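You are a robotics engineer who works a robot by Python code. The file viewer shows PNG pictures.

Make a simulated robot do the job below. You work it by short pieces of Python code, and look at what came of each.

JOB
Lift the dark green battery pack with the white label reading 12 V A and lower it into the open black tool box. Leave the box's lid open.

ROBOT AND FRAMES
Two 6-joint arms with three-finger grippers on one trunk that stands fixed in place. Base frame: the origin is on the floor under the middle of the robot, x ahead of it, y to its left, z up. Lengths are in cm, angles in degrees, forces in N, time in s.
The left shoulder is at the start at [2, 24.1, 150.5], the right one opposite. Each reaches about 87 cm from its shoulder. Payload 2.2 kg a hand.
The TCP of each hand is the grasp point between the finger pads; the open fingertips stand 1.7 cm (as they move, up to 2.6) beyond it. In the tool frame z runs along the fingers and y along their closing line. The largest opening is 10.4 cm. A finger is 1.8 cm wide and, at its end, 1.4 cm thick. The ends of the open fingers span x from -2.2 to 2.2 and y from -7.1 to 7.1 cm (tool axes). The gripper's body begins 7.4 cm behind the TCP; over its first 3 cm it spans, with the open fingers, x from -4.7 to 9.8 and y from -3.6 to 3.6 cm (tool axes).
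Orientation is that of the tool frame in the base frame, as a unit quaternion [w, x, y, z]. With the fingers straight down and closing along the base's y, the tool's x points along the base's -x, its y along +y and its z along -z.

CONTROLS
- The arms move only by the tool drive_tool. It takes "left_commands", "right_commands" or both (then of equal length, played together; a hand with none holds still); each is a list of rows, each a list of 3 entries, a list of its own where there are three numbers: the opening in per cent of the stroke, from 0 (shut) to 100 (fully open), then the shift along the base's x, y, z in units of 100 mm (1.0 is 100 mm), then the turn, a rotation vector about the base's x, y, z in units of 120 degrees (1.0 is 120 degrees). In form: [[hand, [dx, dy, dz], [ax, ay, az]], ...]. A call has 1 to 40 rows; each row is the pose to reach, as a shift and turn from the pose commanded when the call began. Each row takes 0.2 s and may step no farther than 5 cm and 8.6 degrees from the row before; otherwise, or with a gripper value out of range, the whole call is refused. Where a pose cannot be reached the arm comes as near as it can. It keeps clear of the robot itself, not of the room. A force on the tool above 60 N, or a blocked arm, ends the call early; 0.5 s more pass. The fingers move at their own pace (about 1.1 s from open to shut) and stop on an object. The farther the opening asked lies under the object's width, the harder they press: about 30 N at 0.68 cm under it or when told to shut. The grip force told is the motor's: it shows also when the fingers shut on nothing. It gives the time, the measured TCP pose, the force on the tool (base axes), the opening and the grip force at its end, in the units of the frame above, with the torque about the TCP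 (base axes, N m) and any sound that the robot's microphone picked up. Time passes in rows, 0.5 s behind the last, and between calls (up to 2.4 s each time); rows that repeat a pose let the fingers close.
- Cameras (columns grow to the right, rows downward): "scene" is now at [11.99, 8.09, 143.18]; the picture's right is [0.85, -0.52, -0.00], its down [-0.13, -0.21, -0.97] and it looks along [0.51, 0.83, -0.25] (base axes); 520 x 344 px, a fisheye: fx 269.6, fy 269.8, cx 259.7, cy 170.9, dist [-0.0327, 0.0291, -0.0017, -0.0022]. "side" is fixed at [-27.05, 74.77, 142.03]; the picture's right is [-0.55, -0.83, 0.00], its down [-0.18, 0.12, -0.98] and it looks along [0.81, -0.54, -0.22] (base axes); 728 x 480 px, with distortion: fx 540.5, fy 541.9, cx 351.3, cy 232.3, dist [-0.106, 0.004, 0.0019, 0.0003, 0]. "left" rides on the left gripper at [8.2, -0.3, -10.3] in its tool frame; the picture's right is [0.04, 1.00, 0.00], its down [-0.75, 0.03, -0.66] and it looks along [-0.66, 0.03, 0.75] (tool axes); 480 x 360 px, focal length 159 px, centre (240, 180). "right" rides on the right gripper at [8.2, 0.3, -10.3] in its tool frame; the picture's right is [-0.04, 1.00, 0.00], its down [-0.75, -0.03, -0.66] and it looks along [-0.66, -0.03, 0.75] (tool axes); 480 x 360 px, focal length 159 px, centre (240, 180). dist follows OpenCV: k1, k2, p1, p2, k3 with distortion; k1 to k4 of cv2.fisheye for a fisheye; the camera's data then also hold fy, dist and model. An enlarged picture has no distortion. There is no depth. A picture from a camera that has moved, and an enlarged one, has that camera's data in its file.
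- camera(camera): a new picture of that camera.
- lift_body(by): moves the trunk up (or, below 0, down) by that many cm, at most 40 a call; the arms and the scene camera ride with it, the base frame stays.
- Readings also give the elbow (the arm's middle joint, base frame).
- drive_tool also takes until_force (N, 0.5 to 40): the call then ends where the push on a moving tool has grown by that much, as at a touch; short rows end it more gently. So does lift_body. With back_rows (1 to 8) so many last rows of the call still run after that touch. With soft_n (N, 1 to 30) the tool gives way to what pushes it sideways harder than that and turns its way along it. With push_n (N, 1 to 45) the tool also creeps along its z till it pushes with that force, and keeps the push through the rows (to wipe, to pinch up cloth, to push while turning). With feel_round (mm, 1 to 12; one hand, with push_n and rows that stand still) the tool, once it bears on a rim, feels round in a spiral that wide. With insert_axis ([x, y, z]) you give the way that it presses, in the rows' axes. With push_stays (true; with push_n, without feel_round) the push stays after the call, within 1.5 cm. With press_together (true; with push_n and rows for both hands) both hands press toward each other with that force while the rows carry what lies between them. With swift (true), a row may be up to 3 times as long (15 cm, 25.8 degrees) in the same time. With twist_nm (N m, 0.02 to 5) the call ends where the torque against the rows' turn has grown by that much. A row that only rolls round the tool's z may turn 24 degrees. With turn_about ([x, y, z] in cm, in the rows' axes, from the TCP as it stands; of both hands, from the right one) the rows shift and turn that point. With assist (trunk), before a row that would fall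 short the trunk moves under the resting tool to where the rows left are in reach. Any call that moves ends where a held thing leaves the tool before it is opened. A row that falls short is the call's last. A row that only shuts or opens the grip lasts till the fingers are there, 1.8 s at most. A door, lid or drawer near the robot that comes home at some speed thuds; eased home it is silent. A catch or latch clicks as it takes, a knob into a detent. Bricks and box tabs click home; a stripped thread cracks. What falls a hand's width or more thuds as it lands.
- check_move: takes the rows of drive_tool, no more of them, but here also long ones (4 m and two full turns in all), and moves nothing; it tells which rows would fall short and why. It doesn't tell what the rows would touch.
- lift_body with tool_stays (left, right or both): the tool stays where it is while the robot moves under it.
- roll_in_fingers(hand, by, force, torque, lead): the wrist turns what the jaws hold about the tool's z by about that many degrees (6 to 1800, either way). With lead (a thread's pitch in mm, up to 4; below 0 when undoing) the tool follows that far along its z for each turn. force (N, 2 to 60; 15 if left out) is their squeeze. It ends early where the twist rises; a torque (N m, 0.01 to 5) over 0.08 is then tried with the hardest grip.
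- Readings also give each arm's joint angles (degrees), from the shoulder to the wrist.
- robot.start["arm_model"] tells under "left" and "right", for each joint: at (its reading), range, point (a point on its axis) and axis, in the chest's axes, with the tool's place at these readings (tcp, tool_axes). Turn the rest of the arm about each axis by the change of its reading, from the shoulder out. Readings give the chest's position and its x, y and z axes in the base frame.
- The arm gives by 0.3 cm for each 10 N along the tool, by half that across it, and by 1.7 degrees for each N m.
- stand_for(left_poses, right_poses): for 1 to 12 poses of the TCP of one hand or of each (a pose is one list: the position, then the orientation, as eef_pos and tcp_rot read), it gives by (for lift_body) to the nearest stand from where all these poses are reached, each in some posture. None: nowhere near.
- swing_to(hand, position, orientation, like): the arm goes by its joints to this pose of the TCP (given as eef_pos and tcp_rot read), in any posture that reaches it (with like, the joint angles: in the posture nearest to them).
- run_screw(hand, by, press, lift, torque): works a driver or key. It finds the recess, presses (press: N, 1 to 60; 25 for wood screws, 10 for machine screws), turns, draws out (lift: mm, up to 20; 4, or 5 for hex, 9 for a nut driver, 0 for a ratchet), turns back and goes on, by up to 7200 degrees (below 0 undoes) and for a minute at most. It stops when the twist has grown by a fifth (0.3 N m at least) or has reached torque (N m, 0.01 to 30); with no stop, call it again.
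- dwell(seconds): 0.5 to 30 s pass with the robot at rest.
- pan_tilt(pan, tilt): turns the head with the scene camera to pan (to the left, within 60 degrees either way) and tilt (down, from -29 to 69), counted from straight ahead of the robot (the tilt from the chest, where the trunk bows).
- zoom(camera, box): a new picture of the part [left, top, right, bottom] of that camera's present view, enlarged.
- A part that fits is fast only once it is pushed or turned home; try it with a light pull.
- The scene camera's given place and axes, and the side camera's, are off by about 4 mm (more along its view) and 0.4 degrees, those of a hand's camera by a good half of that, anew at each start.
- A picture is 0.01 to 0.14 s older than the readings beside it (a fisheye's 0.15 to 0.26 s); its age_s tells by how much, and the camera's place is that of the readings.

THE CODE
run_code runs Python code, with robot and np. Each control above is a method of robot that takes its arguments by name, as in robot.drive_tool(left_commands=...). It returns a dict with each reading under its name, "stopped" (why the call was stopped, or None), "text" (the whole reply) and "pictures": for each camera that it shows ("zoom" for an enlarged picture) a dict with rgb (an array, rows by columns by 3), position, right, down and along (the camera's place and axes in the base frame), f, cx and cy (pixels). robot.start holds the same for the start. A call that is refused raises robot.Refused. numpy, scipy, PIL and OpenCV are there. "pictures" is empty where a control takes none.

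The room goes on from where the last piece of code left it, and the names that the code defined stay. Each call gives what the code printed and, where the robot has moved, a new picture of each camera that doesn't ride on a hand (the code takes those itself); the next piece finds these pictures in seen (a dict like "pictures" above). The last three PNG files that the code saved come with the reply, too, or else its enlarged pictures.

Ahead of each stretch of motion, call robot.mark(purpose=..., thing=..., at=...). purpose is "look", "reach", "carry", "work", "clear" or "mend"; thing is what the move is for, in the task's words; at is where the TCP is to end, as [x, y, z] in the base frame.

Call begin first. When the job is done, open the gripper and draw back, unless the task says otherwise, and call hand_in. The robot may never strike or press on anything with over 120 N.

Request:
begin()

```text
The code runs in /workdir/runs/start0.
t: 0.0
left_eef_pos: [34.32, 52.75, 148.6]
left_tcp_rot: [0.0, 0.0, 1.0, 0.0]
left_force: [-0.1, -0.6, -0.8]
left_torque: [0.01, -0.03, -0.03]
left_gripper_width: 10.38
left_grasp_force: 0.0
left_joint angles: [9.1, 116.0, 0.0, 99.9, 117.1, -94.6, 8.9]
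left_elbow: [2.61, 55.06, 165.96]
right_eef_pos: [51.6, -24.16, 111.59]
right_tcp_rot: [0.0, 0.0, 1.0, 0.0]
right_force: [0.6, -0.9, 0.1]
right_torque: [-0.01, 0.02, -0.06]
right_gripper_width: 10.4
right_grasp_force: 0.0
right_joint angles: [29.5, 0.0, 0.0, 85.8, 0.0, -115.2, 0.0]
right_elbow: [21.45, -23.98, 122.24]
trunk travel left (down, up): [-69.7, 4.4]
chest position: [0.08, 0.05, 150.54]
chest axes: [[1.0, 0.0, -0.0008], [0.0, 1.0, -0.0002], [0.0008, 0.0002, 1.0]]
head pan, tilt: [58.5, 14.3]
at 0 s; pictures: scene, side
```

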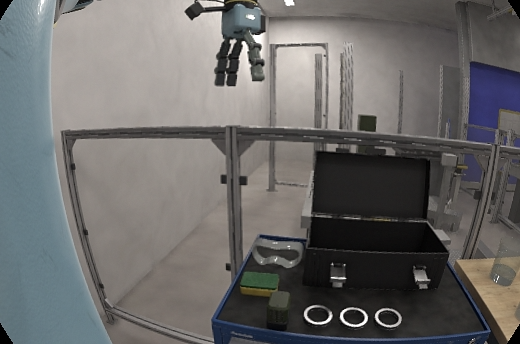

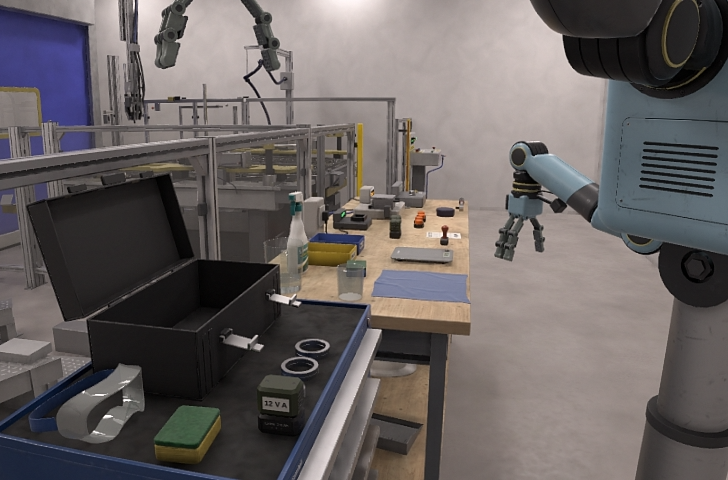

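```python
from PIL import Image
print(robot.start.keys())
for k,p in robot.start['pictures'].items():
    print(k,{a:b for a,b in p.items() if a!='rgb'})
print(robot.start['arm_model'])
z1=robot.zoom(camera='side',box=[230,350,330,450])
z2=robot.zoom(camera='scene',box=[235,265,325,343])
z3=robot.zoom(camera='side',box=[300,170,480,310])
for z in (z1,z2,z3):
    p=z['pictures']['zoom'];print({a:b for a,b in p.items() if a!='rgb'},p['rgb'].shape)
```

```text
dict_keys(['stopped', 'text', 't', 'left_eef_pos', 'left_tcp_rot', 'left_force', 'left_torque', 'left_gripper_width', 'left_grasp_force', 'left_joint angles', 'left_elbow', 'right_eef_pos', 'right_tcp_rot', 'right_force', 'right_torque', 'right_gripper_width', 'right_grasp_force', 'right_joint angles', 'right_elbow', 'trunk travel left (down, up)', 'chest position', 'chest axes', 'head pan, tilt', 'pictures', 'arm_model'])
scene {'position': array([ 11.99,   8.09, 143.18]), 'right': array([ 8.527e-01, -5.224e-01, -2.000e-04]), 'down': array([-0.1296, -0.2113, -0.9688]), 'along': array([ 0.5061,  0.8261, -0.2479]), 'f': 269.6, 'cx': 259.7, 'cy': 170.9, 'fy': 269.8, 'dist': array([-0.0327,  0.0291, -0.0017, -0.0022]), 'model': 'fisheye', 'age_s': 0.241}
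right {'position': array([ 43.27, -23.75, 121.95]), 'right': array([ 3.960e-02,  9.992e-01, -6.000e-04]), 'down': array([ 0.7552, -0.0295,  0.6549]), 'along': array([ 0.6544, -0.0263, -0.7558]), 'f': 159.2, 'cx': 240.0, 'cy': 180.0, 'age_s': 0.07}
left {'position': array([ 26.03,  52.43, 158.86]), 'right': array([-0.0394,  0.9992, -0.0012]), 'down': array([0.7537, 0.0305, 0.6565]), 'along': array([ 0.6561,  0.025 , -0.7542]), 'f': 159.2, 'cx': 240.0, 'cy': 180.0, 'age_s': 0.088}
side {'position': array([-27.05,  74.77, 142.03]), 'right': array([-0.5514, -0.8343,  0.    ]), 'down': array([-0.1821,  0.1204, -0.9759]), 'along': array([ 0.8141, -0.5381, -0.2183]), 'f': 540.5, 'cx': 351.3, 'cy': 232.3, 'fy': 541.9, 'dist': array([-0.106 ,  0.004 ,  0.0019,  0.0003,  0.    ]), 'model': 'radial', 'age_s': 0.093}
{'left': {'at': [9.06, 116.01, 0.0, 99.91, 117.06, -94.59, 8.91], 'range': [[-66.0, 170.0], [-23.0, 147.0], [0.0, 0.0], [2.0, 144.0], [-164.0, 164.0], [-115.0, 115.0], [-172.0, 172.0]], 'point': [[1.95, 16.99, 0.03], [1.95, 24.09, 0.03], [1.24, 33.34, 4.49], [2.58, 54.93, 15.38], [12.87, 56.06, 17.58], [34.08, 52.72, 19.32], [34.09, 52.72, 13.82]], 'axis': [[0.0, -1.0, -0.0002], [0.9875, 0.0, 0.1578], [0.0, 0.0, 0.0], [0.1419, 0.4387, -0.8873], [-0.9846, 0.1547, -0.0809], [-0.1552, -0.9879, -0.0005], [-0.0009, -0.0004, 1.0]], 'slides': [False, False, False, False, False, False, False], 'tcp': [34.1, 52.73, -1.89], 'tool_axes': [[-1.0, 0.0003, -0.0009], [0.0003, 1.0, 0.0004], [0.0009, 0.0004, -1.0]]}, 'right': {'at': [29.47, 0.0, 0.0, 85.77, -0.01, -115.16, 0.0], 'range': [[-66.0, 170.0], [-23.0, 147.0], [0.0, 0.0], [2.0, 144.0], [-164.0, 164.0], [-115.0, 115.0], [-172.0, 172.0]], 'point': [[1.95, -17.05, 0.02], [1.95, -24.15, 0.02], [7.02, -24.15, -8.94], [21.5, -24.14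, -28.35], [31.96, -24.14, -26.78], [51.45, -24.14, -17.59], [51.45, -24.14, -23.09]], 'axis': [[0.0, -1.0, -0.0002], [-0.8704, 0.0001, -0.4923], [0.0, 0.0, 0.0], [0.0, -1.0, -0.0002], [0.9044, -0.0001, 0.4267], [0.0, -1.0, -0.0001], [0.0017, 0.0001, -1.0]], 'slides': [False, False, False, False, False, False, False], 'tcp': [51.48, -24.14, -38.8], 'tool_axes': [[-1.0, 0.0001, -0.0017], [0.0001, 1.0, 0.0001], [0.0017, 0.0001, -1.0]]}}
{'position': array([-27.05,  74.77, 142.03]), 'right': array([-0.5514, -0.8343,  0.    ]), 'down': array([-0.1821,  0.1204, -0.9759]), 'along': array([ 0.8141, -0.5381, -0.2183]), 'f': 2491.2, 'cx': 699.0, 'cy': -543.2, 'age_s': 0.093} (479, 728, 3)
{'position': array([ 11.99,   8.09, 143.18]), 'right': array([ 8.527e-01, -5.224e-01, -2.000e-04]), 'down': array([-0.1296, -0.2113, -0.9688]), 'along': array([ 0.5061,  0.8261, -0.2479]), 'f': 1288.5, 'cx': 141.1, 'cy': -471.9, 'age_s': 0.241} (520, 520, 3)
{'position': array([-27.05,  74.77, 142.03]), 'right': array([-0.5514, -0.8343,  0.    ]), 'down': array([-0.1821,  0.1204, -0.9759]), 'along': array([ 0.8141, -0.5381, -0.2183]), 'f': 1840.3, 'cx': 230.7, 'cy': 213.3, 'age_s': 0.093} (479, 728, 3)
at 0 s; pictures: 002_zoom.png, 003_zoom.png, 004_zoom.png
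```

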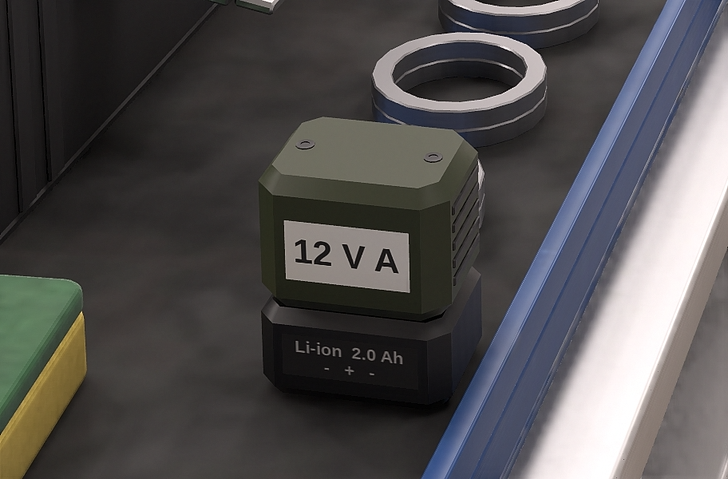

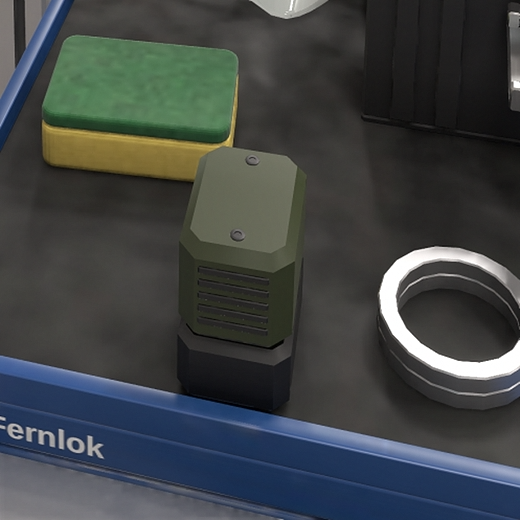

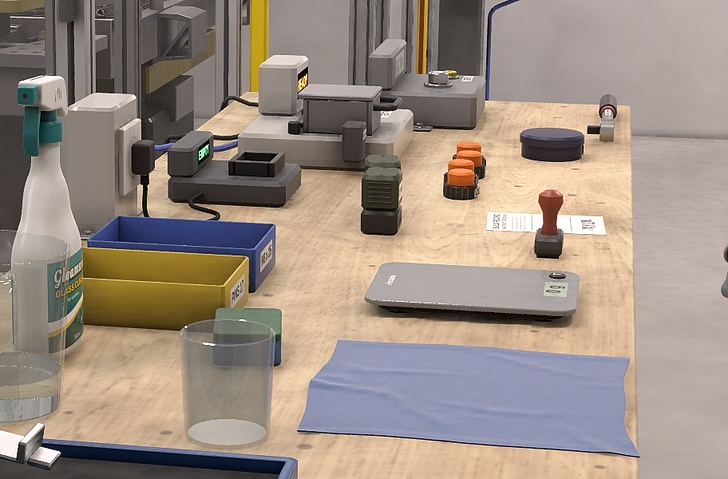

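```python
import cv2
def ray(p,u,v):
    if 'model' in p:
        K=np.array([[p['f'],0,p['cx']],[0,p['fy'],p['cy']],[0,0,1.]])
        pt=np.array([[[u,v]]],float)
        if p['model']=='fisheye': x,y=cv2.fisheye.undistortPoints(pt,K,np.array(p['dist']))[0,0]
        else: x,y=cv2.undistortPoints(pt,K,np.array(p['dist']))[0,0]
    else: x,y=(u-p['cx'])/p['f'],(v-p['cy'])/p['f']
    d=p['along']+x*p['right']+y*p['down']
    return np.array(p['position']),d/np.linalg.norm(d)
def tri(*rs):
    A=np.zeros((3,3));b=np.zeros(3)
    for o,d in rs:
        M=np.eye(3)-np.outer(d,d);A+=M;b+=M@o
    X=np.linalg.solve(A,b)
    return X.round(2),[round(float(np.linalg.norm(np.cross(X-o,d))),2) for o,d in rs]
def onz(r,z):
    o,d=r;return (o+d*(z-o[2])/d[2]).round(2)
P1=z1['pictures']['zoom'];P2=z2['pictures']['zoom']
print(tri(ray(P1,305,144.5),ray(P2,252,160)))
print(tri(ray(P1,433,157),ray(P2,237,235)))
z4=robot.zoom(camera='side',box=[10,160,320,420]);P4=z4['pictures']['zoom']
z5=robot.zoom(camera='scene',box=[290,140,465,305]);P5=z5['pictures']['zoom']
c=robot.camera(camera='left');PL0=c['pictures']['left']
Image.fromarray(P4['rgb']).save('a.png');Image.fromarray(P5['rgb']).resize((1040,1040),Image.LANCZOS).save('b.png');Image.fromarray(PL0['rgb']).resize((960,720),Image.LANCZOS).save('c.png')
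print(P4['rgb'].shape,P5['rgb'].shape)
```

```text
(array([ 40.3 ,  45.28, 103.46]), [0.03, 0.03])
(array([ 37.35,  42.26, 103.47]), [0.04, 0.04])
(479, 728, 3) (520, 520, 3)
at 0 s; pictures: a.png, b.png, c.png
```

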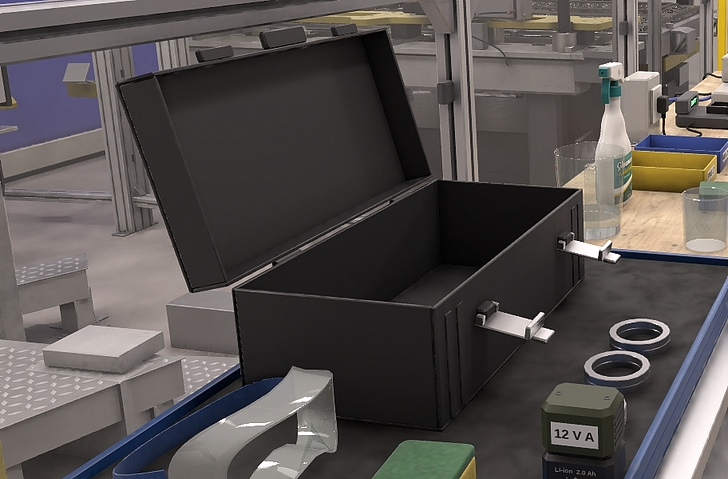

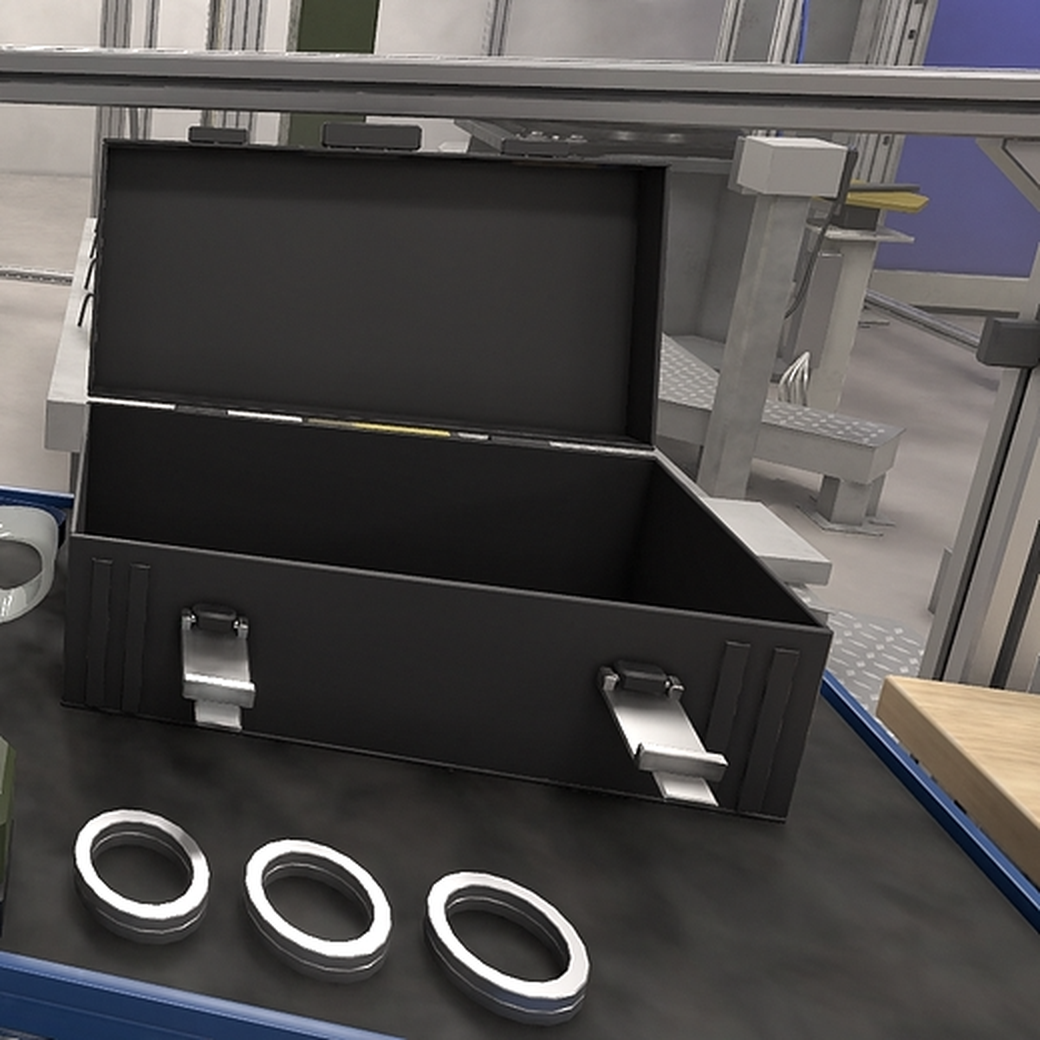

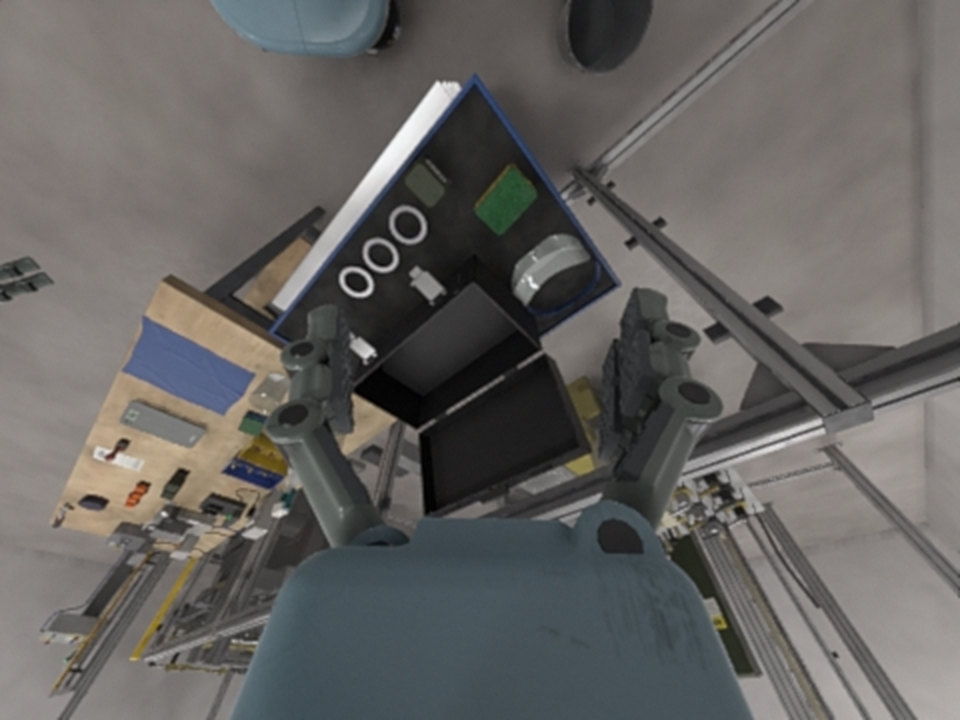

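```python
def r5(u,v): return ray(P5,u/2,v/2)
pts={'FL':((434,308),(72,534)),'FR':((582,189),(831,631)),'BL':((234,289),(88,402)),'BR':((438,181),(656,452)),'FLb':((441,430),(62,705)),'FRb':((584,279),(785,821)),'lidL':((155,74),(105,141)),'lidR':((388,28),(668,166))}
B={}
for k,(a,b) in pts.items():
    B[k]=tri(ray(P4,*a),r5(*b));print(k,B[k])
# battery top octagon
for uv in [(222,147),(287,154),(297,167),(285,246),(270,253),(201,241),(192,230),(207,154)]:
    print('top',onz(ray(P2,*uv),103.4))
for uv in [(323,117),(455,130),(464,141),(441,181),(417,189),(281,174),(272,163),(302,123)]:
    print('top1',onz(ray(P1,*uv),103.4))
print('shoulder',tri(ray(P1,451,199),ray(P2,192,260)))
print('green bottom',tri(ray(P1,451,302),ray(P2,194,333)))
print('black top',tri(ray(P1,454,331),ray(P2,189,349)))
print('black bottom',tri(ray(P1,452,392),ray(P2,190,393)))
z6=robot.zoom(camera='left',box=[170,60,290,220]);P6=z6['pictures']['zoom']
print({a:b for a,b in P6.items() if a!='rgb'},P6['rgb'].shape)
```

```text
FL (array([ 52.55,  51.63, 108.23]), [0.03, 0.03])
FR (array([ 80.19,  23.43, 108.26]), [0.03, 0.03])
BL (array([ 66.95,  65.99, 108.27]), [0.1, 0.1])
BR (array([ 94.55,  37.78, 108.4 ]), [0.23, 0.23])
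FLb (array([52.52, 51.69, 96.06]), [0.1, 0.1])
FRb (array([80.61, 23.41, 95.82]), [0.15, 0.15])
lidL (array([ 71.04,  69.94, 128.41]), [0.2, 0.2])
lidR (array([ 98.27,  41.79, 128.37]), [0.22, 0.22])
top [ 39.73  46.67 103.4 ]
top [ 41.87  44.87 103.4 ]
top [ 41.76  44.04 103.4 ]
top [ 38.71  40.92 103.4 ]
top [ 38.    40.95 103.4 ]
top [ 36.04  42.85 103.4 ]
top [ 36.05  43.5  103.4 ]
top [ 38.94  46.66 103.4 ]
top1 [ 41.72  43.97 103.4 ]
top1 [ 38.58  40.8  103.4 ]
top1 [ 37.77  40.91 103.4 ]
top1 [ 35.92  42.7  103.4 ]
top1 [ 35.89  43.55 103.4 ]
top1 [ 39.04  46.65 103.4 ]
top1 [ 39.84  46.6  103.4 ]
top1 [ 41.72  44.71 103.4 ]
shoulder (array([ 35.47,  42.61, 102.98]), [0.0, 0.0])
green bottom (array([35.61, 42.62, 99.39]), [0.0, 0.0])
black top (array([35.4 , 42.69, 98.57]), [0.06, 0.06])
black bottom (array([35.51, 42.72, 96.35]), [0.02, 0.02])
{'position': array([ 26.03,  52.43, 158.86]), 'right': array([-0.0394,  0.9992, -0.0012]), 'down': array([0.7537, 0.0305, 0.6565]), 'along': array([ 0.6561,  0.025 , -0.7542]), 'f': 358.2, 'cx': 262.5, 'cy': 270.0, 'age_s': 0.088} (360, 480, 3)
at 0 s; pictures: 008_zoom.png
```

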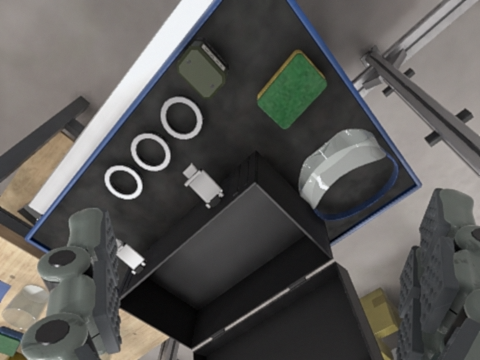

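```python
from scipy.spatial.transform import Rotation as R
def q2R(q): return R.from_quat([q[1],q[2],q[3],q[0]])
def R2q(r):
    x,y,z,w=r.as_quat();return [float(w),float(x),float(y),float(z)]
R0=q2R([0,0,1,0])
FL=B['FL'][0];FR=B['FR'][0];BL=B['BL'][0]
u=(FR-FL);u[2]=0;u/=np.linalg.norm(u);v=np.array([-u[1],u[0],0]);print(u,v)
def ori(yaw,tilt):
    # tilt: fingers lean toward +v (away from the robot)
    ax=np.cross([0,0,-1.],v)
    return R.from_rotvec(ax*np.radians(tilt))*R.from_euler('z',yaw,degrees=True)*R0
G=np.array([38.85,43.77,101.3])
for yaw in (45.5,-134.5):
  for tilt in (0,10,15,20,25):
    for a,b in ((10,10),(14,10),(19.7,10)):
        Pp=FL+a*u+b*v;Pp[2]=101.6
        q=R2q(ori(yaw,tilt))
        try:
            r=robot.stand_for(left_poses=[list(map(float,G))+q,list(map(float,Pp))+q,list(map(float,Pp+[0,0,16]))+q])
            print(yaw,tilt,a,b,Pp.round(1),r['text'][:200].replace('\n',' | '))
        except robot.Refused as e: print(e)
```

```text
[ 0.69998025 -0.7141622   0.        ] [0.7141622  0.69998025 0.        ]
45.5 0 10 10 [ 66.7  51.5 101.6] by: None
45.5 0 14 10 [ 69.5  48.6 101.6] by: None
45.5 0 19.7 10 [ 73.5  44.6 101.6] by: None
45.5 10 10 10 [ 66.7  51.5 101.6] by: None
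45.5 10 14 10 [ 69.5  48.6 101.6] by: None
45.5 10 19.7 10 [ 73.5  44.6 101.6] by: None
45.5 15 10 10 [ 66.7  51.5 101.6] by: None
45.5 15 14 10 [ 69.5  48.6 101.6] by: None
45.5 15 19.7 10 [ 73.5  44.6 101.6] by: None
45.5 20 10 10 [ 66.7  51.5 101.6] by: None
45.5 20 14 10 [ 69.5  48.6 101.6] by: None
45.5 20 19.7 10 [ 73.5  44.6 101.6] by: None
45.5 25 10 10 [ 66.7  51.5 101.6] by: -20.0
45.5 25 14 10 [ 69.5  48.6 101.6] by: None
45.5 25 19.7 10 [ 73.5  44.6 101.6] by: None
-134.5 0 10 10 [ 66.7  51.5 101.6] by: None
-134.5 0 14 10 [ 69.5  48.6 101.6] by: None
-134.5 0 19.7 10 [ 73.5  44.6 101.6] by: None
-134.5 10 10 10 [ 66.7  51.5 101.6] by: None
-134.5 10 14 10 [ 69.5  48.6 101.6] by: None
-134.5 10 19.7 10 [ 73.5  44.6 101.6] by: None
-134.5 15 10 10 [ 66.7  51.5 101.6] by: None
-134.5 15 14 10 [ 69.5  48.6 101.6] by: None
-134.5 15 19.7 10 [ 73.5  44.6 101.6] by: None
-134.5 20 10 10 [ 66.7  51.5 101.6] by: None
-134.5 20 14 10 [ 69.5  48.6 101.6] by: None
-134.5 20 19.7 10 [ 73.5  44.6 101.6] by: None
-134.5 25 10 10 [ 66.7  51.5 101.6] by: -20.0
-134.5 25 14 10 [ 69.5  48.6 101.6] by: None
-134.5 25 19.7 10 [ 73.5  44.6 101.6] by: None
at 0 s; pictures: scene, side
```

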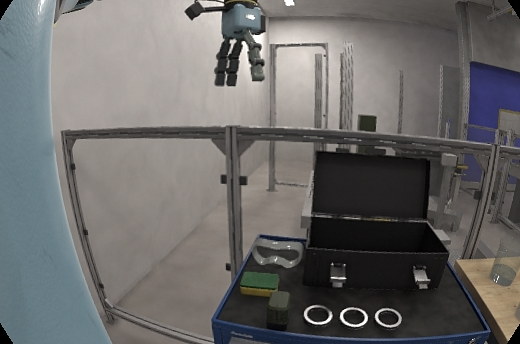

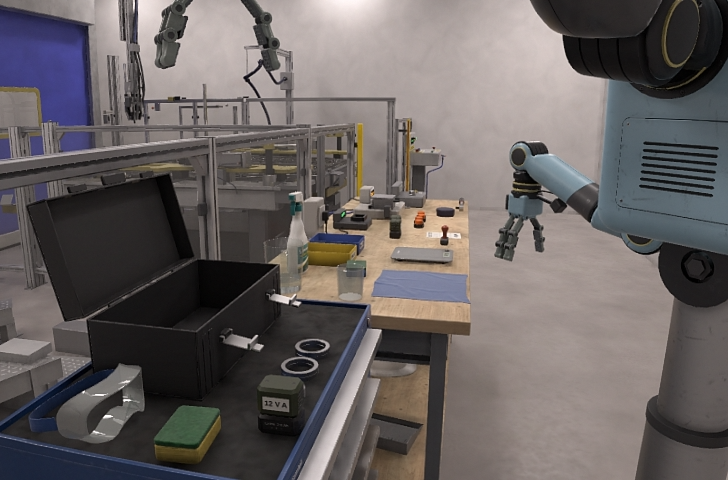

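```python
from scipy.optimize import least_squares
M=robot.start['arm_model']['left']
at=np.array(M['at']);rng=np.array(M['range']);PT=np.array(M['point']);AX=np.array(M['axis'])
T0=np.array(M['tcp']);RT0=np.array(M['tool_axes']).T
def fk(q):
    Rm=np.eye(3);t=np.zeros(3);pts=[]
    for i in range(7):
        pts.append(Rm@PT[i]+t)
        if i==2: continue
        Ri=R.from_rotvec(AX[i]/np.linalg.norm(AX[i])*np.radians(q[i]-at[i])).as_matrix()
        t=t+Rm@(PT[i]-Ri@PT[i]);Rm=Rm@Ri
    return Rm@T0+t,Rm@RT0,np.array(pts)
idx=[0,1,3,4,5,6]
def ik(p,Rr,cz,q0):
    pc=np.array(p)-[0.08,0.05,cz]
    def f(x):
        q=np.zeros(7);q[idx]=x;a,b,_=fk(q)
        return np.r_[a-pc,20*R.from_matrix(b@Rr.as_matrix().T).as_rotvec()]
    s=least_squares(f,np.clip(np.array(q0)[idx],rng[idx,0]+.01,rng[idx,1]-.01),bounds=(rng[idx,0],rng[idx,1]))
    q=np.zeros(7);q[idx]=s.x
    return q,np.linalg.norm(s.fun)
for e in (2,10,20,30,40,50):
    q=at.copy();q[3]=e;print(e,np.linalg.norm(fk(q)[2][5]-PT[1]).round(2))
for z in (101.6,80,60,45):
  for d in (60,63,65,67,70,75):
    p=[2+d*.9,24.1+d*.436,z]
    print(z,d,robot.stand_for(left_poses=[p+R2q(ori(45,0))])['text'].replace('\n',' | '),end=' ; ')
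  print()
S=np.array([2,24.1,0])
for tilt in (15,20,25,30,35):
  for a,b in ((8,7),(10,7),(10,10),(14,7),(14,10)):
    Pp=FL+a*u+b*v;Pp[2]=101.6
    w=Pp-21.2*ori(45,tilt).apply([0,0,1]);print(tilt,a,b,np.linalg.norm((w-S)[:2]).round(1),w[2].round(1),end=' ; ')
  print()
```

```text
2 66.09
10 66.28
20 66.05
30 65.33
40 64.1
50 62.39
101.6 60 by: -20.0 ; 101.6 63 by: None ; 101.6 65 by: None ; 101.6 67 by: None ; 101.6 70 by: None ; 101.6 75 by: None ; 
80 60 by: -60.0 ; 80 63 by: -60.0 ; 80 65 by: -60.0 ; 80 67 by: -60.0 ; 80 70 by: None ; 80 75 by: None ; 
60 60 by: -60.0 ; 60 63 by: -60.0 ; 60 65 by: -60.0 ; 60 67 by: -60.0 ; 60 70 by: None ; 60 75 by: None ; 
45 60 by: -60.0 ; 45 63 by: -60.0 ; 45 65 by: -60.0 ; 45 67 by: None ; 45 70 by: None ; 45 75 by: None ; 
15 8 7 61.6 122.1 ; 15 10 7 62.4 122.1 ; 15 10 10 65.2 122.1 ; 15 14 7 64.2 122.1 ; 15 14 10 66.9 122.1 ; 
20 8 7 60.0 121.5 ; 20 10 7 60.8 121.5 ; 20 10 10 63.6 121.5 ; 20 14 7 62.6 121.5 ; 20 14 10 65.3 121.5 ; 
25 8 7 58.4 120.8 ; 25 10 7 59.3 120.8 ; 25 10 10 62.0 120.8 ; 25 14 7 61.1 120.8 ; 25 14 10 63.8 120.8 ; 
30 8 7 56.9 120.0 ; 30 10 7 57.8 120.0 ; 30 10 10 60.5 120.0 ; 30 14 7 59.7 120.0 ; 30 14 10 62.3 120.0 ; 
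35 8 7 55.5 119.0 ; 35 10 7 56.4 119.0 ; 35 10 10 59.1 119.0 ; 35 14 7 58.3 119.0 ; 35 14 10 61.0 119.0 ;
at 0 s; pictures: scene, side
```

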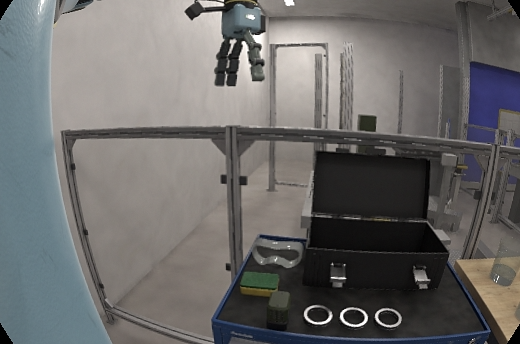

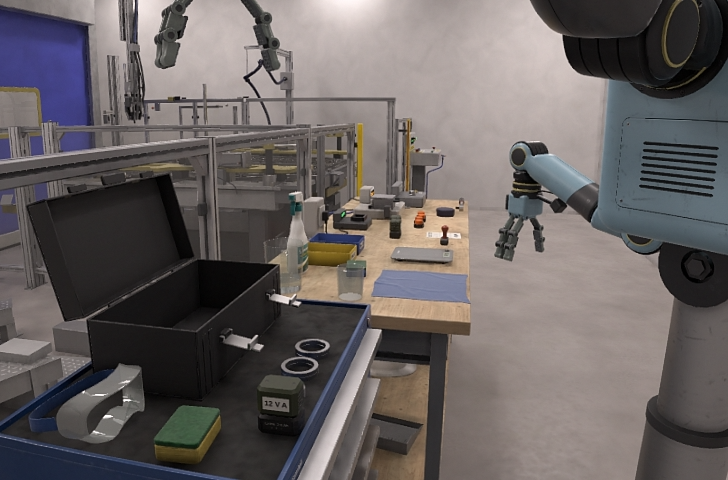

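```python
z7=robot.zoom(camera='side',box=[470,130,590,270]);P7=z7['pictures']['zoom']
z8=robot.zoom(camera='scene',box=[175,0,285,100]);P8=z8['pictures']['zoom']
z9=robot.zoom(camera='side',box=[130,0,310,100]);P9=z9['pictures']['zoom']
for p in (P7,P8,P9):print({a:b for a,b in p.items() if a!='rgb'},p['rgb'].shape)
```

```text
{'position': array([-27.05,  74.77, 142.03]), 'right': array([-0.5514, -0.8343,  0.    ]), 'down': array([-0.1821,  0.1204, -0.9759]), 'along': array([ 0.8141, -0.5381, -0.2183]), 'f': 1807.5, 'cx': -245.3, 'cy': 351.0, 'age_s': 0.093} (479, 728, 3)
{'position': array([ 11.99,   8.09, 143.18]), 'right': array([ 8.527e-01, -5.224e-01, -2.000e-04]), 'down': array([-0.1296, -0.2113, -0.9688]), 'along': array([ 0.5061,  0.8261, -0.2479]), 'f': 1028.8, 'cx': 401.0, 'cy': 798.1, 'age_s': 0.241} (520, 520, 3)
{'position': array([-27.05,  74.77, 142.03]), 'right': array([-0.5514, -0.8343,  0.    ]), 'down': array([-0.1821,  0.1204, -0.9759]), 'along': array([ 0.8141, -0.5381, -0.2183]), 'f': 2077.0, 'cx': 888.0, 'cy': 960.7, 'age_s': 0.093} (479, 728, 3)
at 0 s; pictures: 065_zoom.png, 066_zoom.png, 067_zoom.png
```

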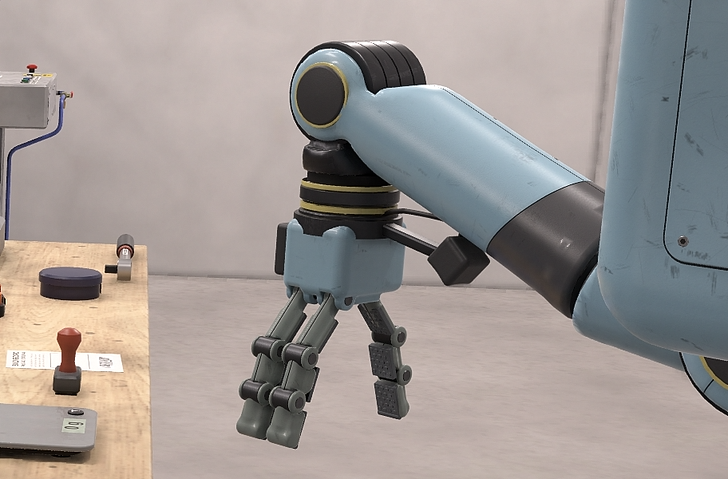

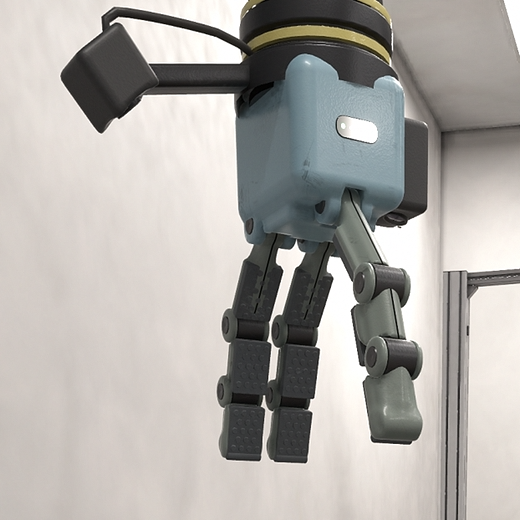

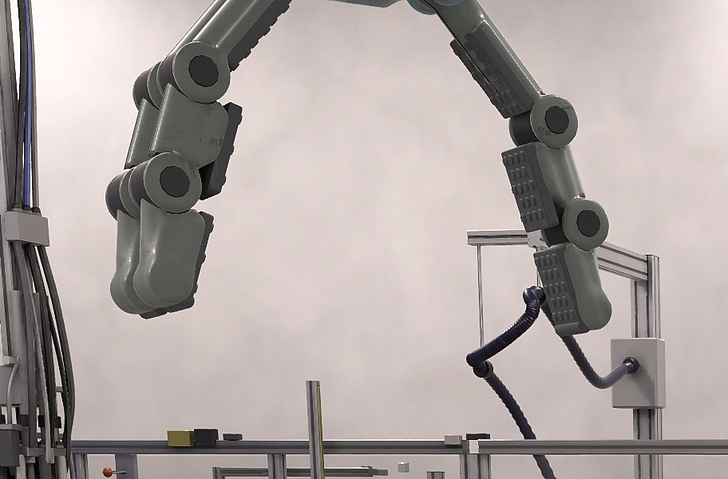

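```python
np.set_printoptions(suppress=True,precision=2,linewidth=160)
for yaw in (45.3,-134.7):
 for tilt in (20,25):
  for dz in (-18,-22,-26):
    cz=150.54+dz;Rr=ori(yaw,tilt);zt=Rr.apply([0,0,1])
    Pp=FL+10*u+10*v;Pp[2]=101.8
    q=[20,30,0,100,20,-90,0 if yaw>0 else 140]
    print('yaw',yaw,'tilt',tilt,'dz',dz)
    for n,p in (('pre',G-10*zt),('G',G),('up',G+[3,1,16]),('over',Pp+[0,0,16]),('P',Pp)):
        q,e=ik(p,Rr,cz,q);print('   ',n,q.round(0),round(e,2))
# bench edge
S0=robot.start['pictures']
print('bench corner',tri(ray(S0['side'],470,321),ray(PL0,162/2,279/2)))
for uv in ((470,321),(467,240),(466,200)):
    p=onz(ray(S0['side'],*uv),88);print(p,p@v)
print('right hand',np.array([51.6,-24.16,0])@v)
```

```text
yaw 45.3 tilt 20 dz -18
    pre [  11.   60.    0.  134.   53. -115.   78.] 0.36
    G [   2.   49.    0.  124.   35. -106.   66.] 0.0
    up [  24.   61.    0.  123.   57. -115.   69.] 2.01
    over [ 73.  22.   0.  43.  -2. -98.  25.] 0.0
    P [ 60.  21.   0.  38.   1. -82.  28.] 0.0
yaw 45.3 tilt 20 dz -22
    pre [  16.   65.    0.  134.   62. -115.   81.] 0.83
    G [   7.   53.    0.  126.   41. -110.   68.] 0.0
    up [  28.   65.    0.  123.   64. -115.   70.] 2.87
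    over [  78.   22.    0.   40.   -4. -100.   24.] 0.0
    P [ 62.  22.   0.  42.   1. -87.  28.] 0.0
yaw 45.3 tilt 20 dz -26
    pre [  22.   70.    0.  134.   69. -115.   83.] 1.42
    G [  12.   55.    0.  127.   47. -115.   70.] 0.0
    up [  33.   69.    0.  123.   69. -115.   71.] 3.87
    over [  85.   21.    0.   34.   -6. -101.   22.] 0.0
    P [ 65.  22.   0.  43.   1. -92.  27.] 0.0
yaw 45.3 tilt 25 dz -18
    pre [   8.   58.    0.  138.   46. -115.   79.] 0.39
    G [   0.   48.    0.  126.   29. -104.   66.] 0.0
    up [  23.   60.    0.  126.   52. -115.   69.] 1.68
    over [ 68.  22.   0.  51.  -3. -98.  26.] 0.0
    P [ 55.  21.   0.  47.   0. -81.  30.] 0.0
yaw 45.3 tilt 25 dz -22
    pre [  13.   65.    0.  139.   56. -115.   83.] 0.79
    G [   4.   52.    0.  129.   36. -109.   69.] 0.0
    up [  27.   65.    0.  126.   59. -115.   70.] 2.51
    over [  73.   22.    0.   49.   -4. -101.   24.] 0.0
    P [ 57.  22.   0.  50.   0. -87.  29.] 0.0
yaw 45.3 tilt 25 dz -26
    pre [  20.   70.    0.  139.   65. -115.   85.] 1.3
    G [  10.   55.    0.  130.   41. -113.   70.] 0.0
    up [  32.   68.    0.  125.   64. -115.   71.] 3.46
    over [  79.   21.    0.   46.   -6. -102.   23.] 0.0
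    P [ 60.  22.   0.  52.  -0. -91.  28.] 0.0
yaw -134.7 tilt 20 dz -18
    pre [  13.  -14.    0.  143.  -59. -115.  172.] 11.75
    G [   9.   -3.    0.  130.  -47. -115.  172.] 15.12
    up [  25.   -5.    0.  132.  -57. -115.  172.] 13.98
    over [ 94.  27.   0.   2.   6. -79. 172.] 9.97
    P [ 77.  28.   0.   2.  19. -63. 172.] 9.16
yaw -134.7 tilt 20 dz -22
    pre [  17.  -15.    0.  144.  -62. -115.  172.] 11.58
    G [  11.   -5.    0.  134.  -52. -115.  172.] 14.26
    up [  29.   -5.    0.  132.  -60. -115.  172.] 14.12
    over [ 98.  27.   0.   2.   3. -82. 172.] 10.01
    P [ 81.  28.   0.   2.  15. -67. 172.] 9.47
yaw -134.7 tilt 20 dz -26
    pre [  22.  -16.    0.  144.  -65. -115.  172.] 11.81
    G [  14.   -7.    0.  136.  -55. -115.  172.] 13.63
    up [  34.   -6.    0.  131.  -62. -115.  172.] 14.47
    over [102.  26.   0.   2.  -0. -85. 172.] 10.0
    P [ 86.  28.   0.   2.  12. -72. 172.] 9.71
yaw -134.7 tilt 25 dz -18
    pre [  12.  -13.    0.  144.  -58. -115.  172.] 10.46
    G [   9.   -3.    0.  131.  -47. -115.  172.] 14.72
    up [  25.   -4.    0.  133.  -56. -115.  172.] 12.91
    over [ 94.  27.   0.   2.   6. -76. 172.] 10.26
    P [ 77.  27.   0.   2.  19. -59. 172.] 9.39
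yaw -134.7 tilt 25 dz -22
    pre [  17.  -14.    0.  144.  -62. -115.  172.] 10.1
    G [  11.   -5.    0.  135.  -51. -115.  172.] 13.66
    up [  29.   -4.    0.  133.  -59. -115.  172.] 12.92
    over [ 98.  27.   0.   2.   3. -80. 172.] 10.26
    P [ 81.  28.   0.   2.  16. -64. 172.] 9.75
yaw -134.7 tilt 25 dz -26
    pre [  22.  -15.    0.  144.  -65. -115.  172.] 10.21
    G [  14.   -6.    0.  137.  -54. -115.  172.] 12.84
    up [  34.   -5.    0.  132.  -61. -115.  172.] 13.18
    over [102.  26.   0.   2.  -0. -82. 172.] 10.2
    P [ 85.  28.   0.   2.  12. -69. 172.] 10.02
bench corner (array([ 63.66, -21.23,  90.04]), [0.24, 0.24])
[ 67.33 -25.4   88.  ] 30.305042340611276
[134.22 -91.83  88.  ] 31.575663515012337
[ 212.23 -169.89   88.  ] 32.64699798136449
right hand 19.93924648339553
at 0 s; pictures: none, as the robot has not moved
```

```python
C=np.array([38.85,43.77,0])
tilt=22;Rg=ori(-134.6,tilt);zt=Rg.apply([0,0,1]);print(Rg.as_matrix().T)
G=C-0.45*v+[0,0,102.0]
Pp=FL+10*u+10.3*v;Pp[2]=102.3
for dz in (-14,-16,-18):
    cz=150.54+dz;q=[10,55,0,130,45,-110,-100];print(dz)
    for n,p in (('pre',G-9*zt),('G',G),('up6',G+[0,0,6]),('up10',G+[1.5,.5,10]),('up14',G+[6,2,15]),('up17',G+[12,3.5,17]),('over',Pp+[0,0,16]),('P',Pp),('P-',Pp-[0,0,1])):
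        q,e=ik(p,Rg,cz,q);print('   ',n,q.round(0),round(e,2))
qpre,e=ik(G-9*zt,Rg,150.54-16,[10,55,0,130,45,-110,-100])
for s in np.linspace(0,1,7):
    a,b,p=fk(at+(qpre-at)*s);print((a+[0,0,150.54]).round(1),b[:,2],(p[3]+[0,0,150.54]).round(1))
```

```text
[[ 0.65  0.66  0.37]
 [ 0.71 -0.7   0.01]
 [ 0.27  0.26 -0.93]]
-14
    pre [   4.   53.    0.  134.   40. -114. -106.] 0.0
    G [  -2.   45.    0.  123.   28. -102. -116.] 0.0
    up6 [   4.   51.    0.  127.   37. -109. -112.] 0.0
    up10 [  12.   51.    0.  126.   40. -115. -114.] 0.0
    up14 [  23.   51.    0.  118.   42. -115. -120.] 1.51
    up17 [  34.   41.    0.  105.   30. -115. -133.] 2.36
    over [  68.   22.    0.   46.   -1.  -95. -154.] 0.0
    P [  58.   21.    0.   35.    0.  -75. -151.] 0.0
    P- [  58.   21.    0.   33.    0.  -73. -151.] 0.0
-16
    pre [   7.   55.    0.  135.   45. -115. -104.] 0.13
    G [  -0.   47.    0.  125.   31. -104. -115.] 0.0
    up6 [   6.   53.    0.  128.   40. -111. -110.] 0.0
    up10 [  14.   54.    0.  126.   44. -115. -112.] 0.29
    up14 [  24.   53.    0.  119.   46. -115. -118.] 1.97
    up17 [  35.   43.    0.  106.   33. -115. -132.] 3.01
    over [  70.   22.    0.   45.   -2.  -97. -155.] 0.0
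    P [  59.   21.    0.   38.    1.  -79. -151.] 0.0
    P- [  58.   21.    0.   36.    1.  -77. -151.] 0.0
-18
    pre [   9.   59.    0.  136.   50. -115. -102.] 0.34
    G [   2.   49.    0.  126.   34. -106. -113.] 0.0
    up6 [   9.   55.    0.  129.   43. -113. -109.] 0.0
    up10 [  16.   57.    0.  127.   48. -115. -110.] 0.62
    up14 [  26.   56.    0.  119.   49. -115. -117.] 2.43
    up17 [  36.   44.    0.  107.   36. -115. -131.] 3.64
    over [  72.   22.    0.   45.   -2.  -98. -155.] 0.0
    P [  59.   21.    0.   41.    1.  -82. -151.] 0.0
    P- [  59.   21.    0.   39.    1.  -80. -151.] 0.0
[ 34.1  52.7 148.6] [ 0.  0. -1.] [  2.6  54.9 165.9]
[ 33.6  52.9 142.4] [-0.05  0.06 -1.  ] [  3.5  57.1 160.3]
[ 33.6  52.1 137. ] [-0.06  0.13 -0.99] [  4.5  58.2 154.5]
[ 34.   50.3 132.6] [-0.02  0.18 -0.98] [  5.3  58.3 148.5]
[ 34.7  47.6 129.3] [ 0.06  0.22 -0.97] [  6.1  57.3 142.6]
[ 35.5  44.5 127.2] [ 0.16  0.25 -0.96] [  6.8  55.3 136.9]
[ 36.   41.1 126.3] [ 0.27  0.26 -0.93] [  7.3  52.4 131.6]
at 0 s; pictures: none, as the robot has not moved
```

```python
def bez(P,s):
    P=[np.array(p,float) for p in P]
    while len(P)>1: P=[a+(b-a)*s for a,b in zip(P[:-1],P[1:])]
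    return P[0]
Ov=Pp.copy();Ov[2]=117.5
ctrl=[G,G+[0,0,14],G+[0,0,19],G+(Ov-G)*[.5,.5,0]+[0,0,16],Ov]
cz=150.54
qpre,e=ik(G-11*zt,Rg,cz,[10,55,0,130,45,-110,-100]);print(qpre,e)
q=qpre
for s in np.linspace(0,1,13):
    p=bez(ctrl,s);q,e=ik(p,Rg,cz,q);print(p.round(1),'a,b',((p-FL)@u).round(1),((p-FL)@v).round(1),q.round(0),round(e,2),(fk(q)[2][3]+[0,0,cz]).round(0))
for s in np.linspace(0,1,7):
    a,b,p=fk(at+(qpre-at)*s);print((a+[0,0,150.54]).round(1),b[:,2],(p[3]+[0,0,150.54]).round(1))
qg=R2q(Rg)
print(robot.stand_for(left_poses=[list(map(float,p))+qg for p in (G-11*zt,G,bez(ctrl,.5),bez(ctrl,.75))])['text'])
print(robot.stand_for(left_poses=[list(map(float,Ov))+qg])['text'])
print(robot.stand_for(left_poses=[list(map(float,Pp))+qg])['text'])
```

```text
[  -8.62   37.2     0.    126.37   19.08 -100.57 -117.66] 4.608422662777965e-14
[ 38.5  43.5 102. ] a,b -4.0 -15.7 [  -7.   29.    0.  106.   12.  -83. -127.] 0.0 [  1.  41. 120.]
[ 38.6  43.5 106.3] a,b -4.0 -15.7 [  -7.   33.    0.  112.   16.  -90. -124.] 0.0 [  2.  43. 122.]
[ 38.8  43.5 109.9] a,b -3.9 -15.5 [  -5.   37.    0.  116.   20.  -95. -122.] 0.0 [  3.  45. 123.]
[ 39.3  43.7 112.7] a,b -3.6 -15.0 [  -2.   40.    0.  119.   23.  -98. -121.] 0.0 [  4.  46. 124.]
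[ 40.3  44.  114.9] a,b -3.1 -14.1 [   1.   41.    0.  119.   25. -101. -121.] 0.0 [  5.  47. 125.]
[ 41.8  44.4 116.5] a,b -2.4 -12.8 [   5.   40.    0.  117.   25. -104. -123.] 0.0 [  7.  46. 125.]
[ 43.8  45.  117.6] a,b -1.4 -10.9 [  10.   38.    0.  113.   24. -105. -126.] 0.0 [ 10.  45. 125.]
[ 46.5  45.8 118.2] a,b -0.0 -8.4 [  15.   36.    0.  108.   21. -106. -130.] 0.0 [ 12.  44. 124.]
[ 49.7  46.7 118.4] a,b 1.5 -5.5 [  21.   32.    0.  100.   18. -104. -135.] 0.0 [ 15.  43. 125.]
[ 53.5  47.8 118.3] a,b 3.4 -2.0 [  28.   29.    0.   91.   14. -102. -140.] 0.0 [ 19.  41. 125.]
[ 57.7  49.  118.1] a,b 5.5 1.8 [  35.   26.    0.   78.   10.  -97. -144.] 0.0 [ 22.  39. 127.]
[ 62.2  50.3 117.7] a,b 7.7 6.0 [  45.   23.    0.   62.    6.  -90. -148.] 0.0 [ 26.  38. 130.]
[ 66.9  51.7 117.5] a,b 10.0 10.3 [  58.   21.    0.   37.    1.  -77. -151.] 0.0 [ 31.  36. 136.]
[ 34.1  52.7 148.6] [ 0.  0. -1.] [  2.6  54.9 165.9]
[ 34.8  54.2 139.6] [-0.03  0.07 -1.  ] [  4.2  57.5 158.5]
[ 35.5  53.8 131.3] [-0.02  0.12 -0.99] [  5.   58.4 150.6]
[ 35.9  51.7 124.1] [ 0.03  0.17 -0.99] [  5.   57.5 142.6]
[ 36.2  48.4 118.4] [ 0.11  0.2  -0.97] [  4.3  54.8 135.1]
[ 36.1  44.4 114.4] [ 0.19  0.23 -0.95] [  2.8  50.5 128.5]
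[ 35.5  40.5 112.2] [ 0.27  0.26 -0.93] [  0.9  44.8 123.1]
by: 0.0
by: None
by: -30.0
at 0 s; pictures: scene, side
```

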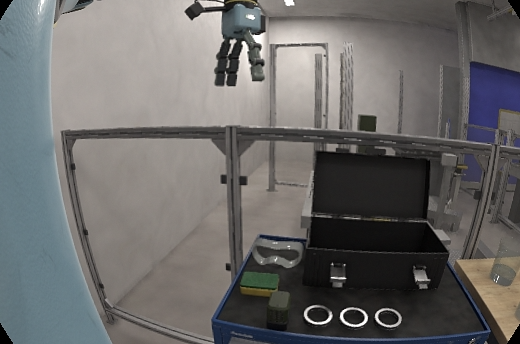

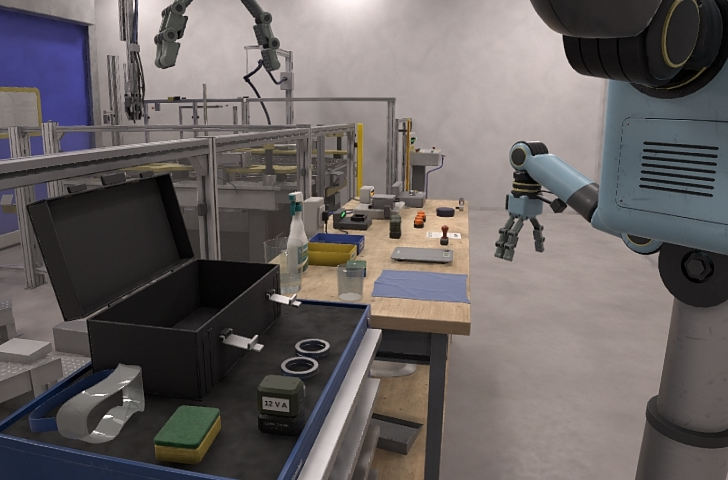

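```python
def mirror(Rr):
    Mx=np.diag([1,-1,1.]);return R.from_matrix(Mx@Rr.as_matrix()@Mx)
pr=np.array(robot.start['right_eef_pos']);pl=np.array(robot.start['left_eef_pos'])
for tl,a,b in ((22,10,10.3),(25,10,10.3),(25,9.5,10.3),(27,9.5,10.5)):
    Rr=ori(-134.6,tl);p=FL+a*u+b*v;p[2]=117.5
    w=p-21.2*Rr.apply([0,0,1]);print('---',tl,a,b,np.linalg.norm(w-[2,24.1,150.55]))
    rv=(mirror(Rr)*R0.inv()).as_rotvec(degrees=True)/120
    mid=np.array([45,-45,117.5])
    print(robot.check_move(right_commands=[[100,((mid-pr)/10).tolist(),rv.tolist()],[100,((p*[1,-1,1]-pr)/10).tolist(),rv.tolist()]])['text'])
rv=(Rg*R0.inv()).as_rotvec(degrees=True)/120
print(robot.check_move(left_commands=[[100,((G-11*zt-pl)/10*s).tolist(),(rv*s).tolist()] for s in np.linspace(.05,1,20)])['text'])
```

```text
--- 22 10 10.3 64.60485855442656
right hand would fall short: row 1 (row 1: joint 5 at its end (1 is at the shoulder); short by 22.3 cm and 133.0 degrees; another posture of the arm reaches the last pose; with assist the robot looks for a place from which the rows are in reach)
--- 25 10 10.3 63.79149604042189
right hand would fall short: row 1 (row 1: joint 5 at its end (1 is at the shoulder); short by 22.3 cm and 133.0 degrees; another posture of the arm reaches the last pose; with assist the robot looks for a place from which the rows are in reach)
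--- 25 9.5 10.3 63.59152341758082
right hand would fall short: row 1 (row 1: joint 5 at its end (1 is at the shoulder); short by 22.3 cm and 133.0 degrees; another posture of the arm reaches the last pose; with assist the robot looks for a place from which the rows are in reach)
--- 27 9.5 10.5 63.248933631187626
right hand would fall short: row 1 (row 1: joint 5 at its end (1 is at the shoulder); short by 22.3 cm and 133.0 degrees; another posture of the arm reaches the last pose; with assist the robot looks for a place from which the rows are in reach)
every row is in reach
at 0 s; pictures: scene, side
```

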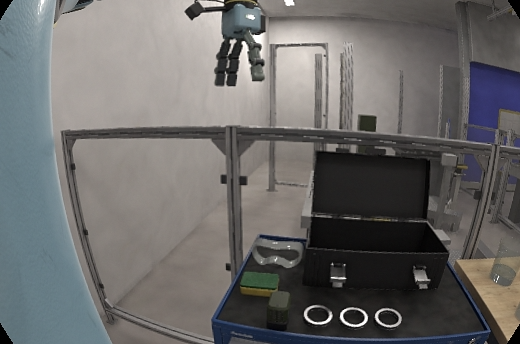

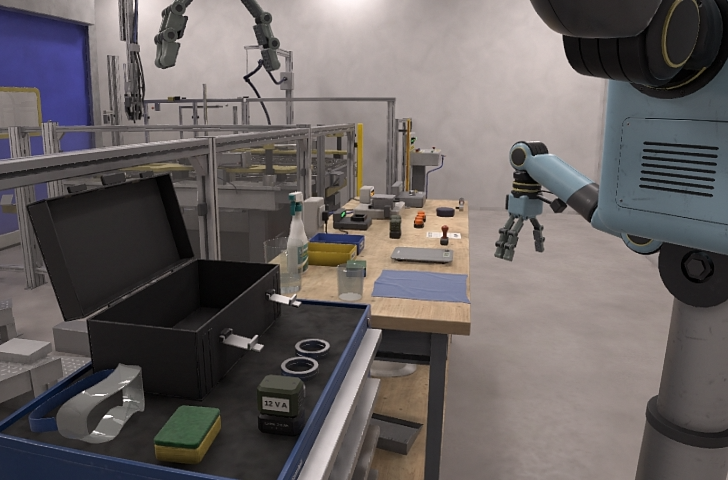

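```python
for tl,a,b in ((22,10,10.3),(24,10,10.5),(24,10,12),(24,10,14)):
    Rr=ori(-134.6,tl);z_=Rr.apply([0,0,1]);p=FL+a*u+b*v;p[2]=117.5
    w=p-21.2*z_;print('---',tl,a,b,np.linalg.norm(w-[2,24.1,150.55]))
    rv=(Rr*R0.inv()).as_rotvec(degrees=True)/120
    rows=[[100,((x-pl)/10).tolist(),rv.tolist()] for x in (G-11*z_,G,bez(ctrl,.4),p)]
    print(robot.check_move(left_commands=rows)['text'])
    rv=(mirror(Rr)*R0.inv()).as_rotvec(degrees=True)/120
    rows=[[100,[0,0,-1],[0,0,0]]]+[[100,((x*[1,-1,1]-pr)/10).tolist(),rv.tolist()] for x in (G,bez(ctrl,.4),p)]
    print(robot.check_move(right_commands=rows)['text'])
```

```text
--- 22 10 10.3 64.60485855442656
left hand would fall short: row 2, 3, 4 (row 2: joint 1, 2 at its end (1 is at the shoulder); short by 6.8 cm and 0.0 degrees; another posture of the arm reaches the last pose; with assist the robot looks for a place from which the rows are in reach)
every row is in reach
--- 24 10 10.5 64.23623516967865
left hand would fall short: row 2, 3, 4 (row 2: joint 1, 2 at its end (1 is at the shoulder); short by 7.4 cm and 0.0 degrees; another posture of the arm reaches the last pose; with assist the robot looks for a place from which the rows are in reach)
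every row is in reach
--- 24 10 12 65.57659281103805
left hand would fall short: row 2, 3, 4 (row 2: joint 1, 2 at its end (1 is at the shoulder); short by 7.4 cm and 0.0 degrees; another posture of the arm reaches the last pose; with assist the robot looks for a place from which the rows are in reach)
every row is in reach
--- 24 10 14 67.37420633505519
left hand would fall short: row 2, 3, 4 (row 2: joint 1, 2 at its end (1 is at the shoulder); short by 7.4 cm and 0.0 degrees; the last pose is in reach with the trunk moved by -5.0 cm; with assist the robot looks for a place from which the rows are in reach)
right hand would fall short: row 4 (row 4: the arm is stretched; short by 0.9 cm and 0.0 degrees; the last pose is in reach with the trunk moved by -5.0 cm; with assist the robot looks for a place from which the rows are in reach)
at 0 s; pictures: scene, side
```

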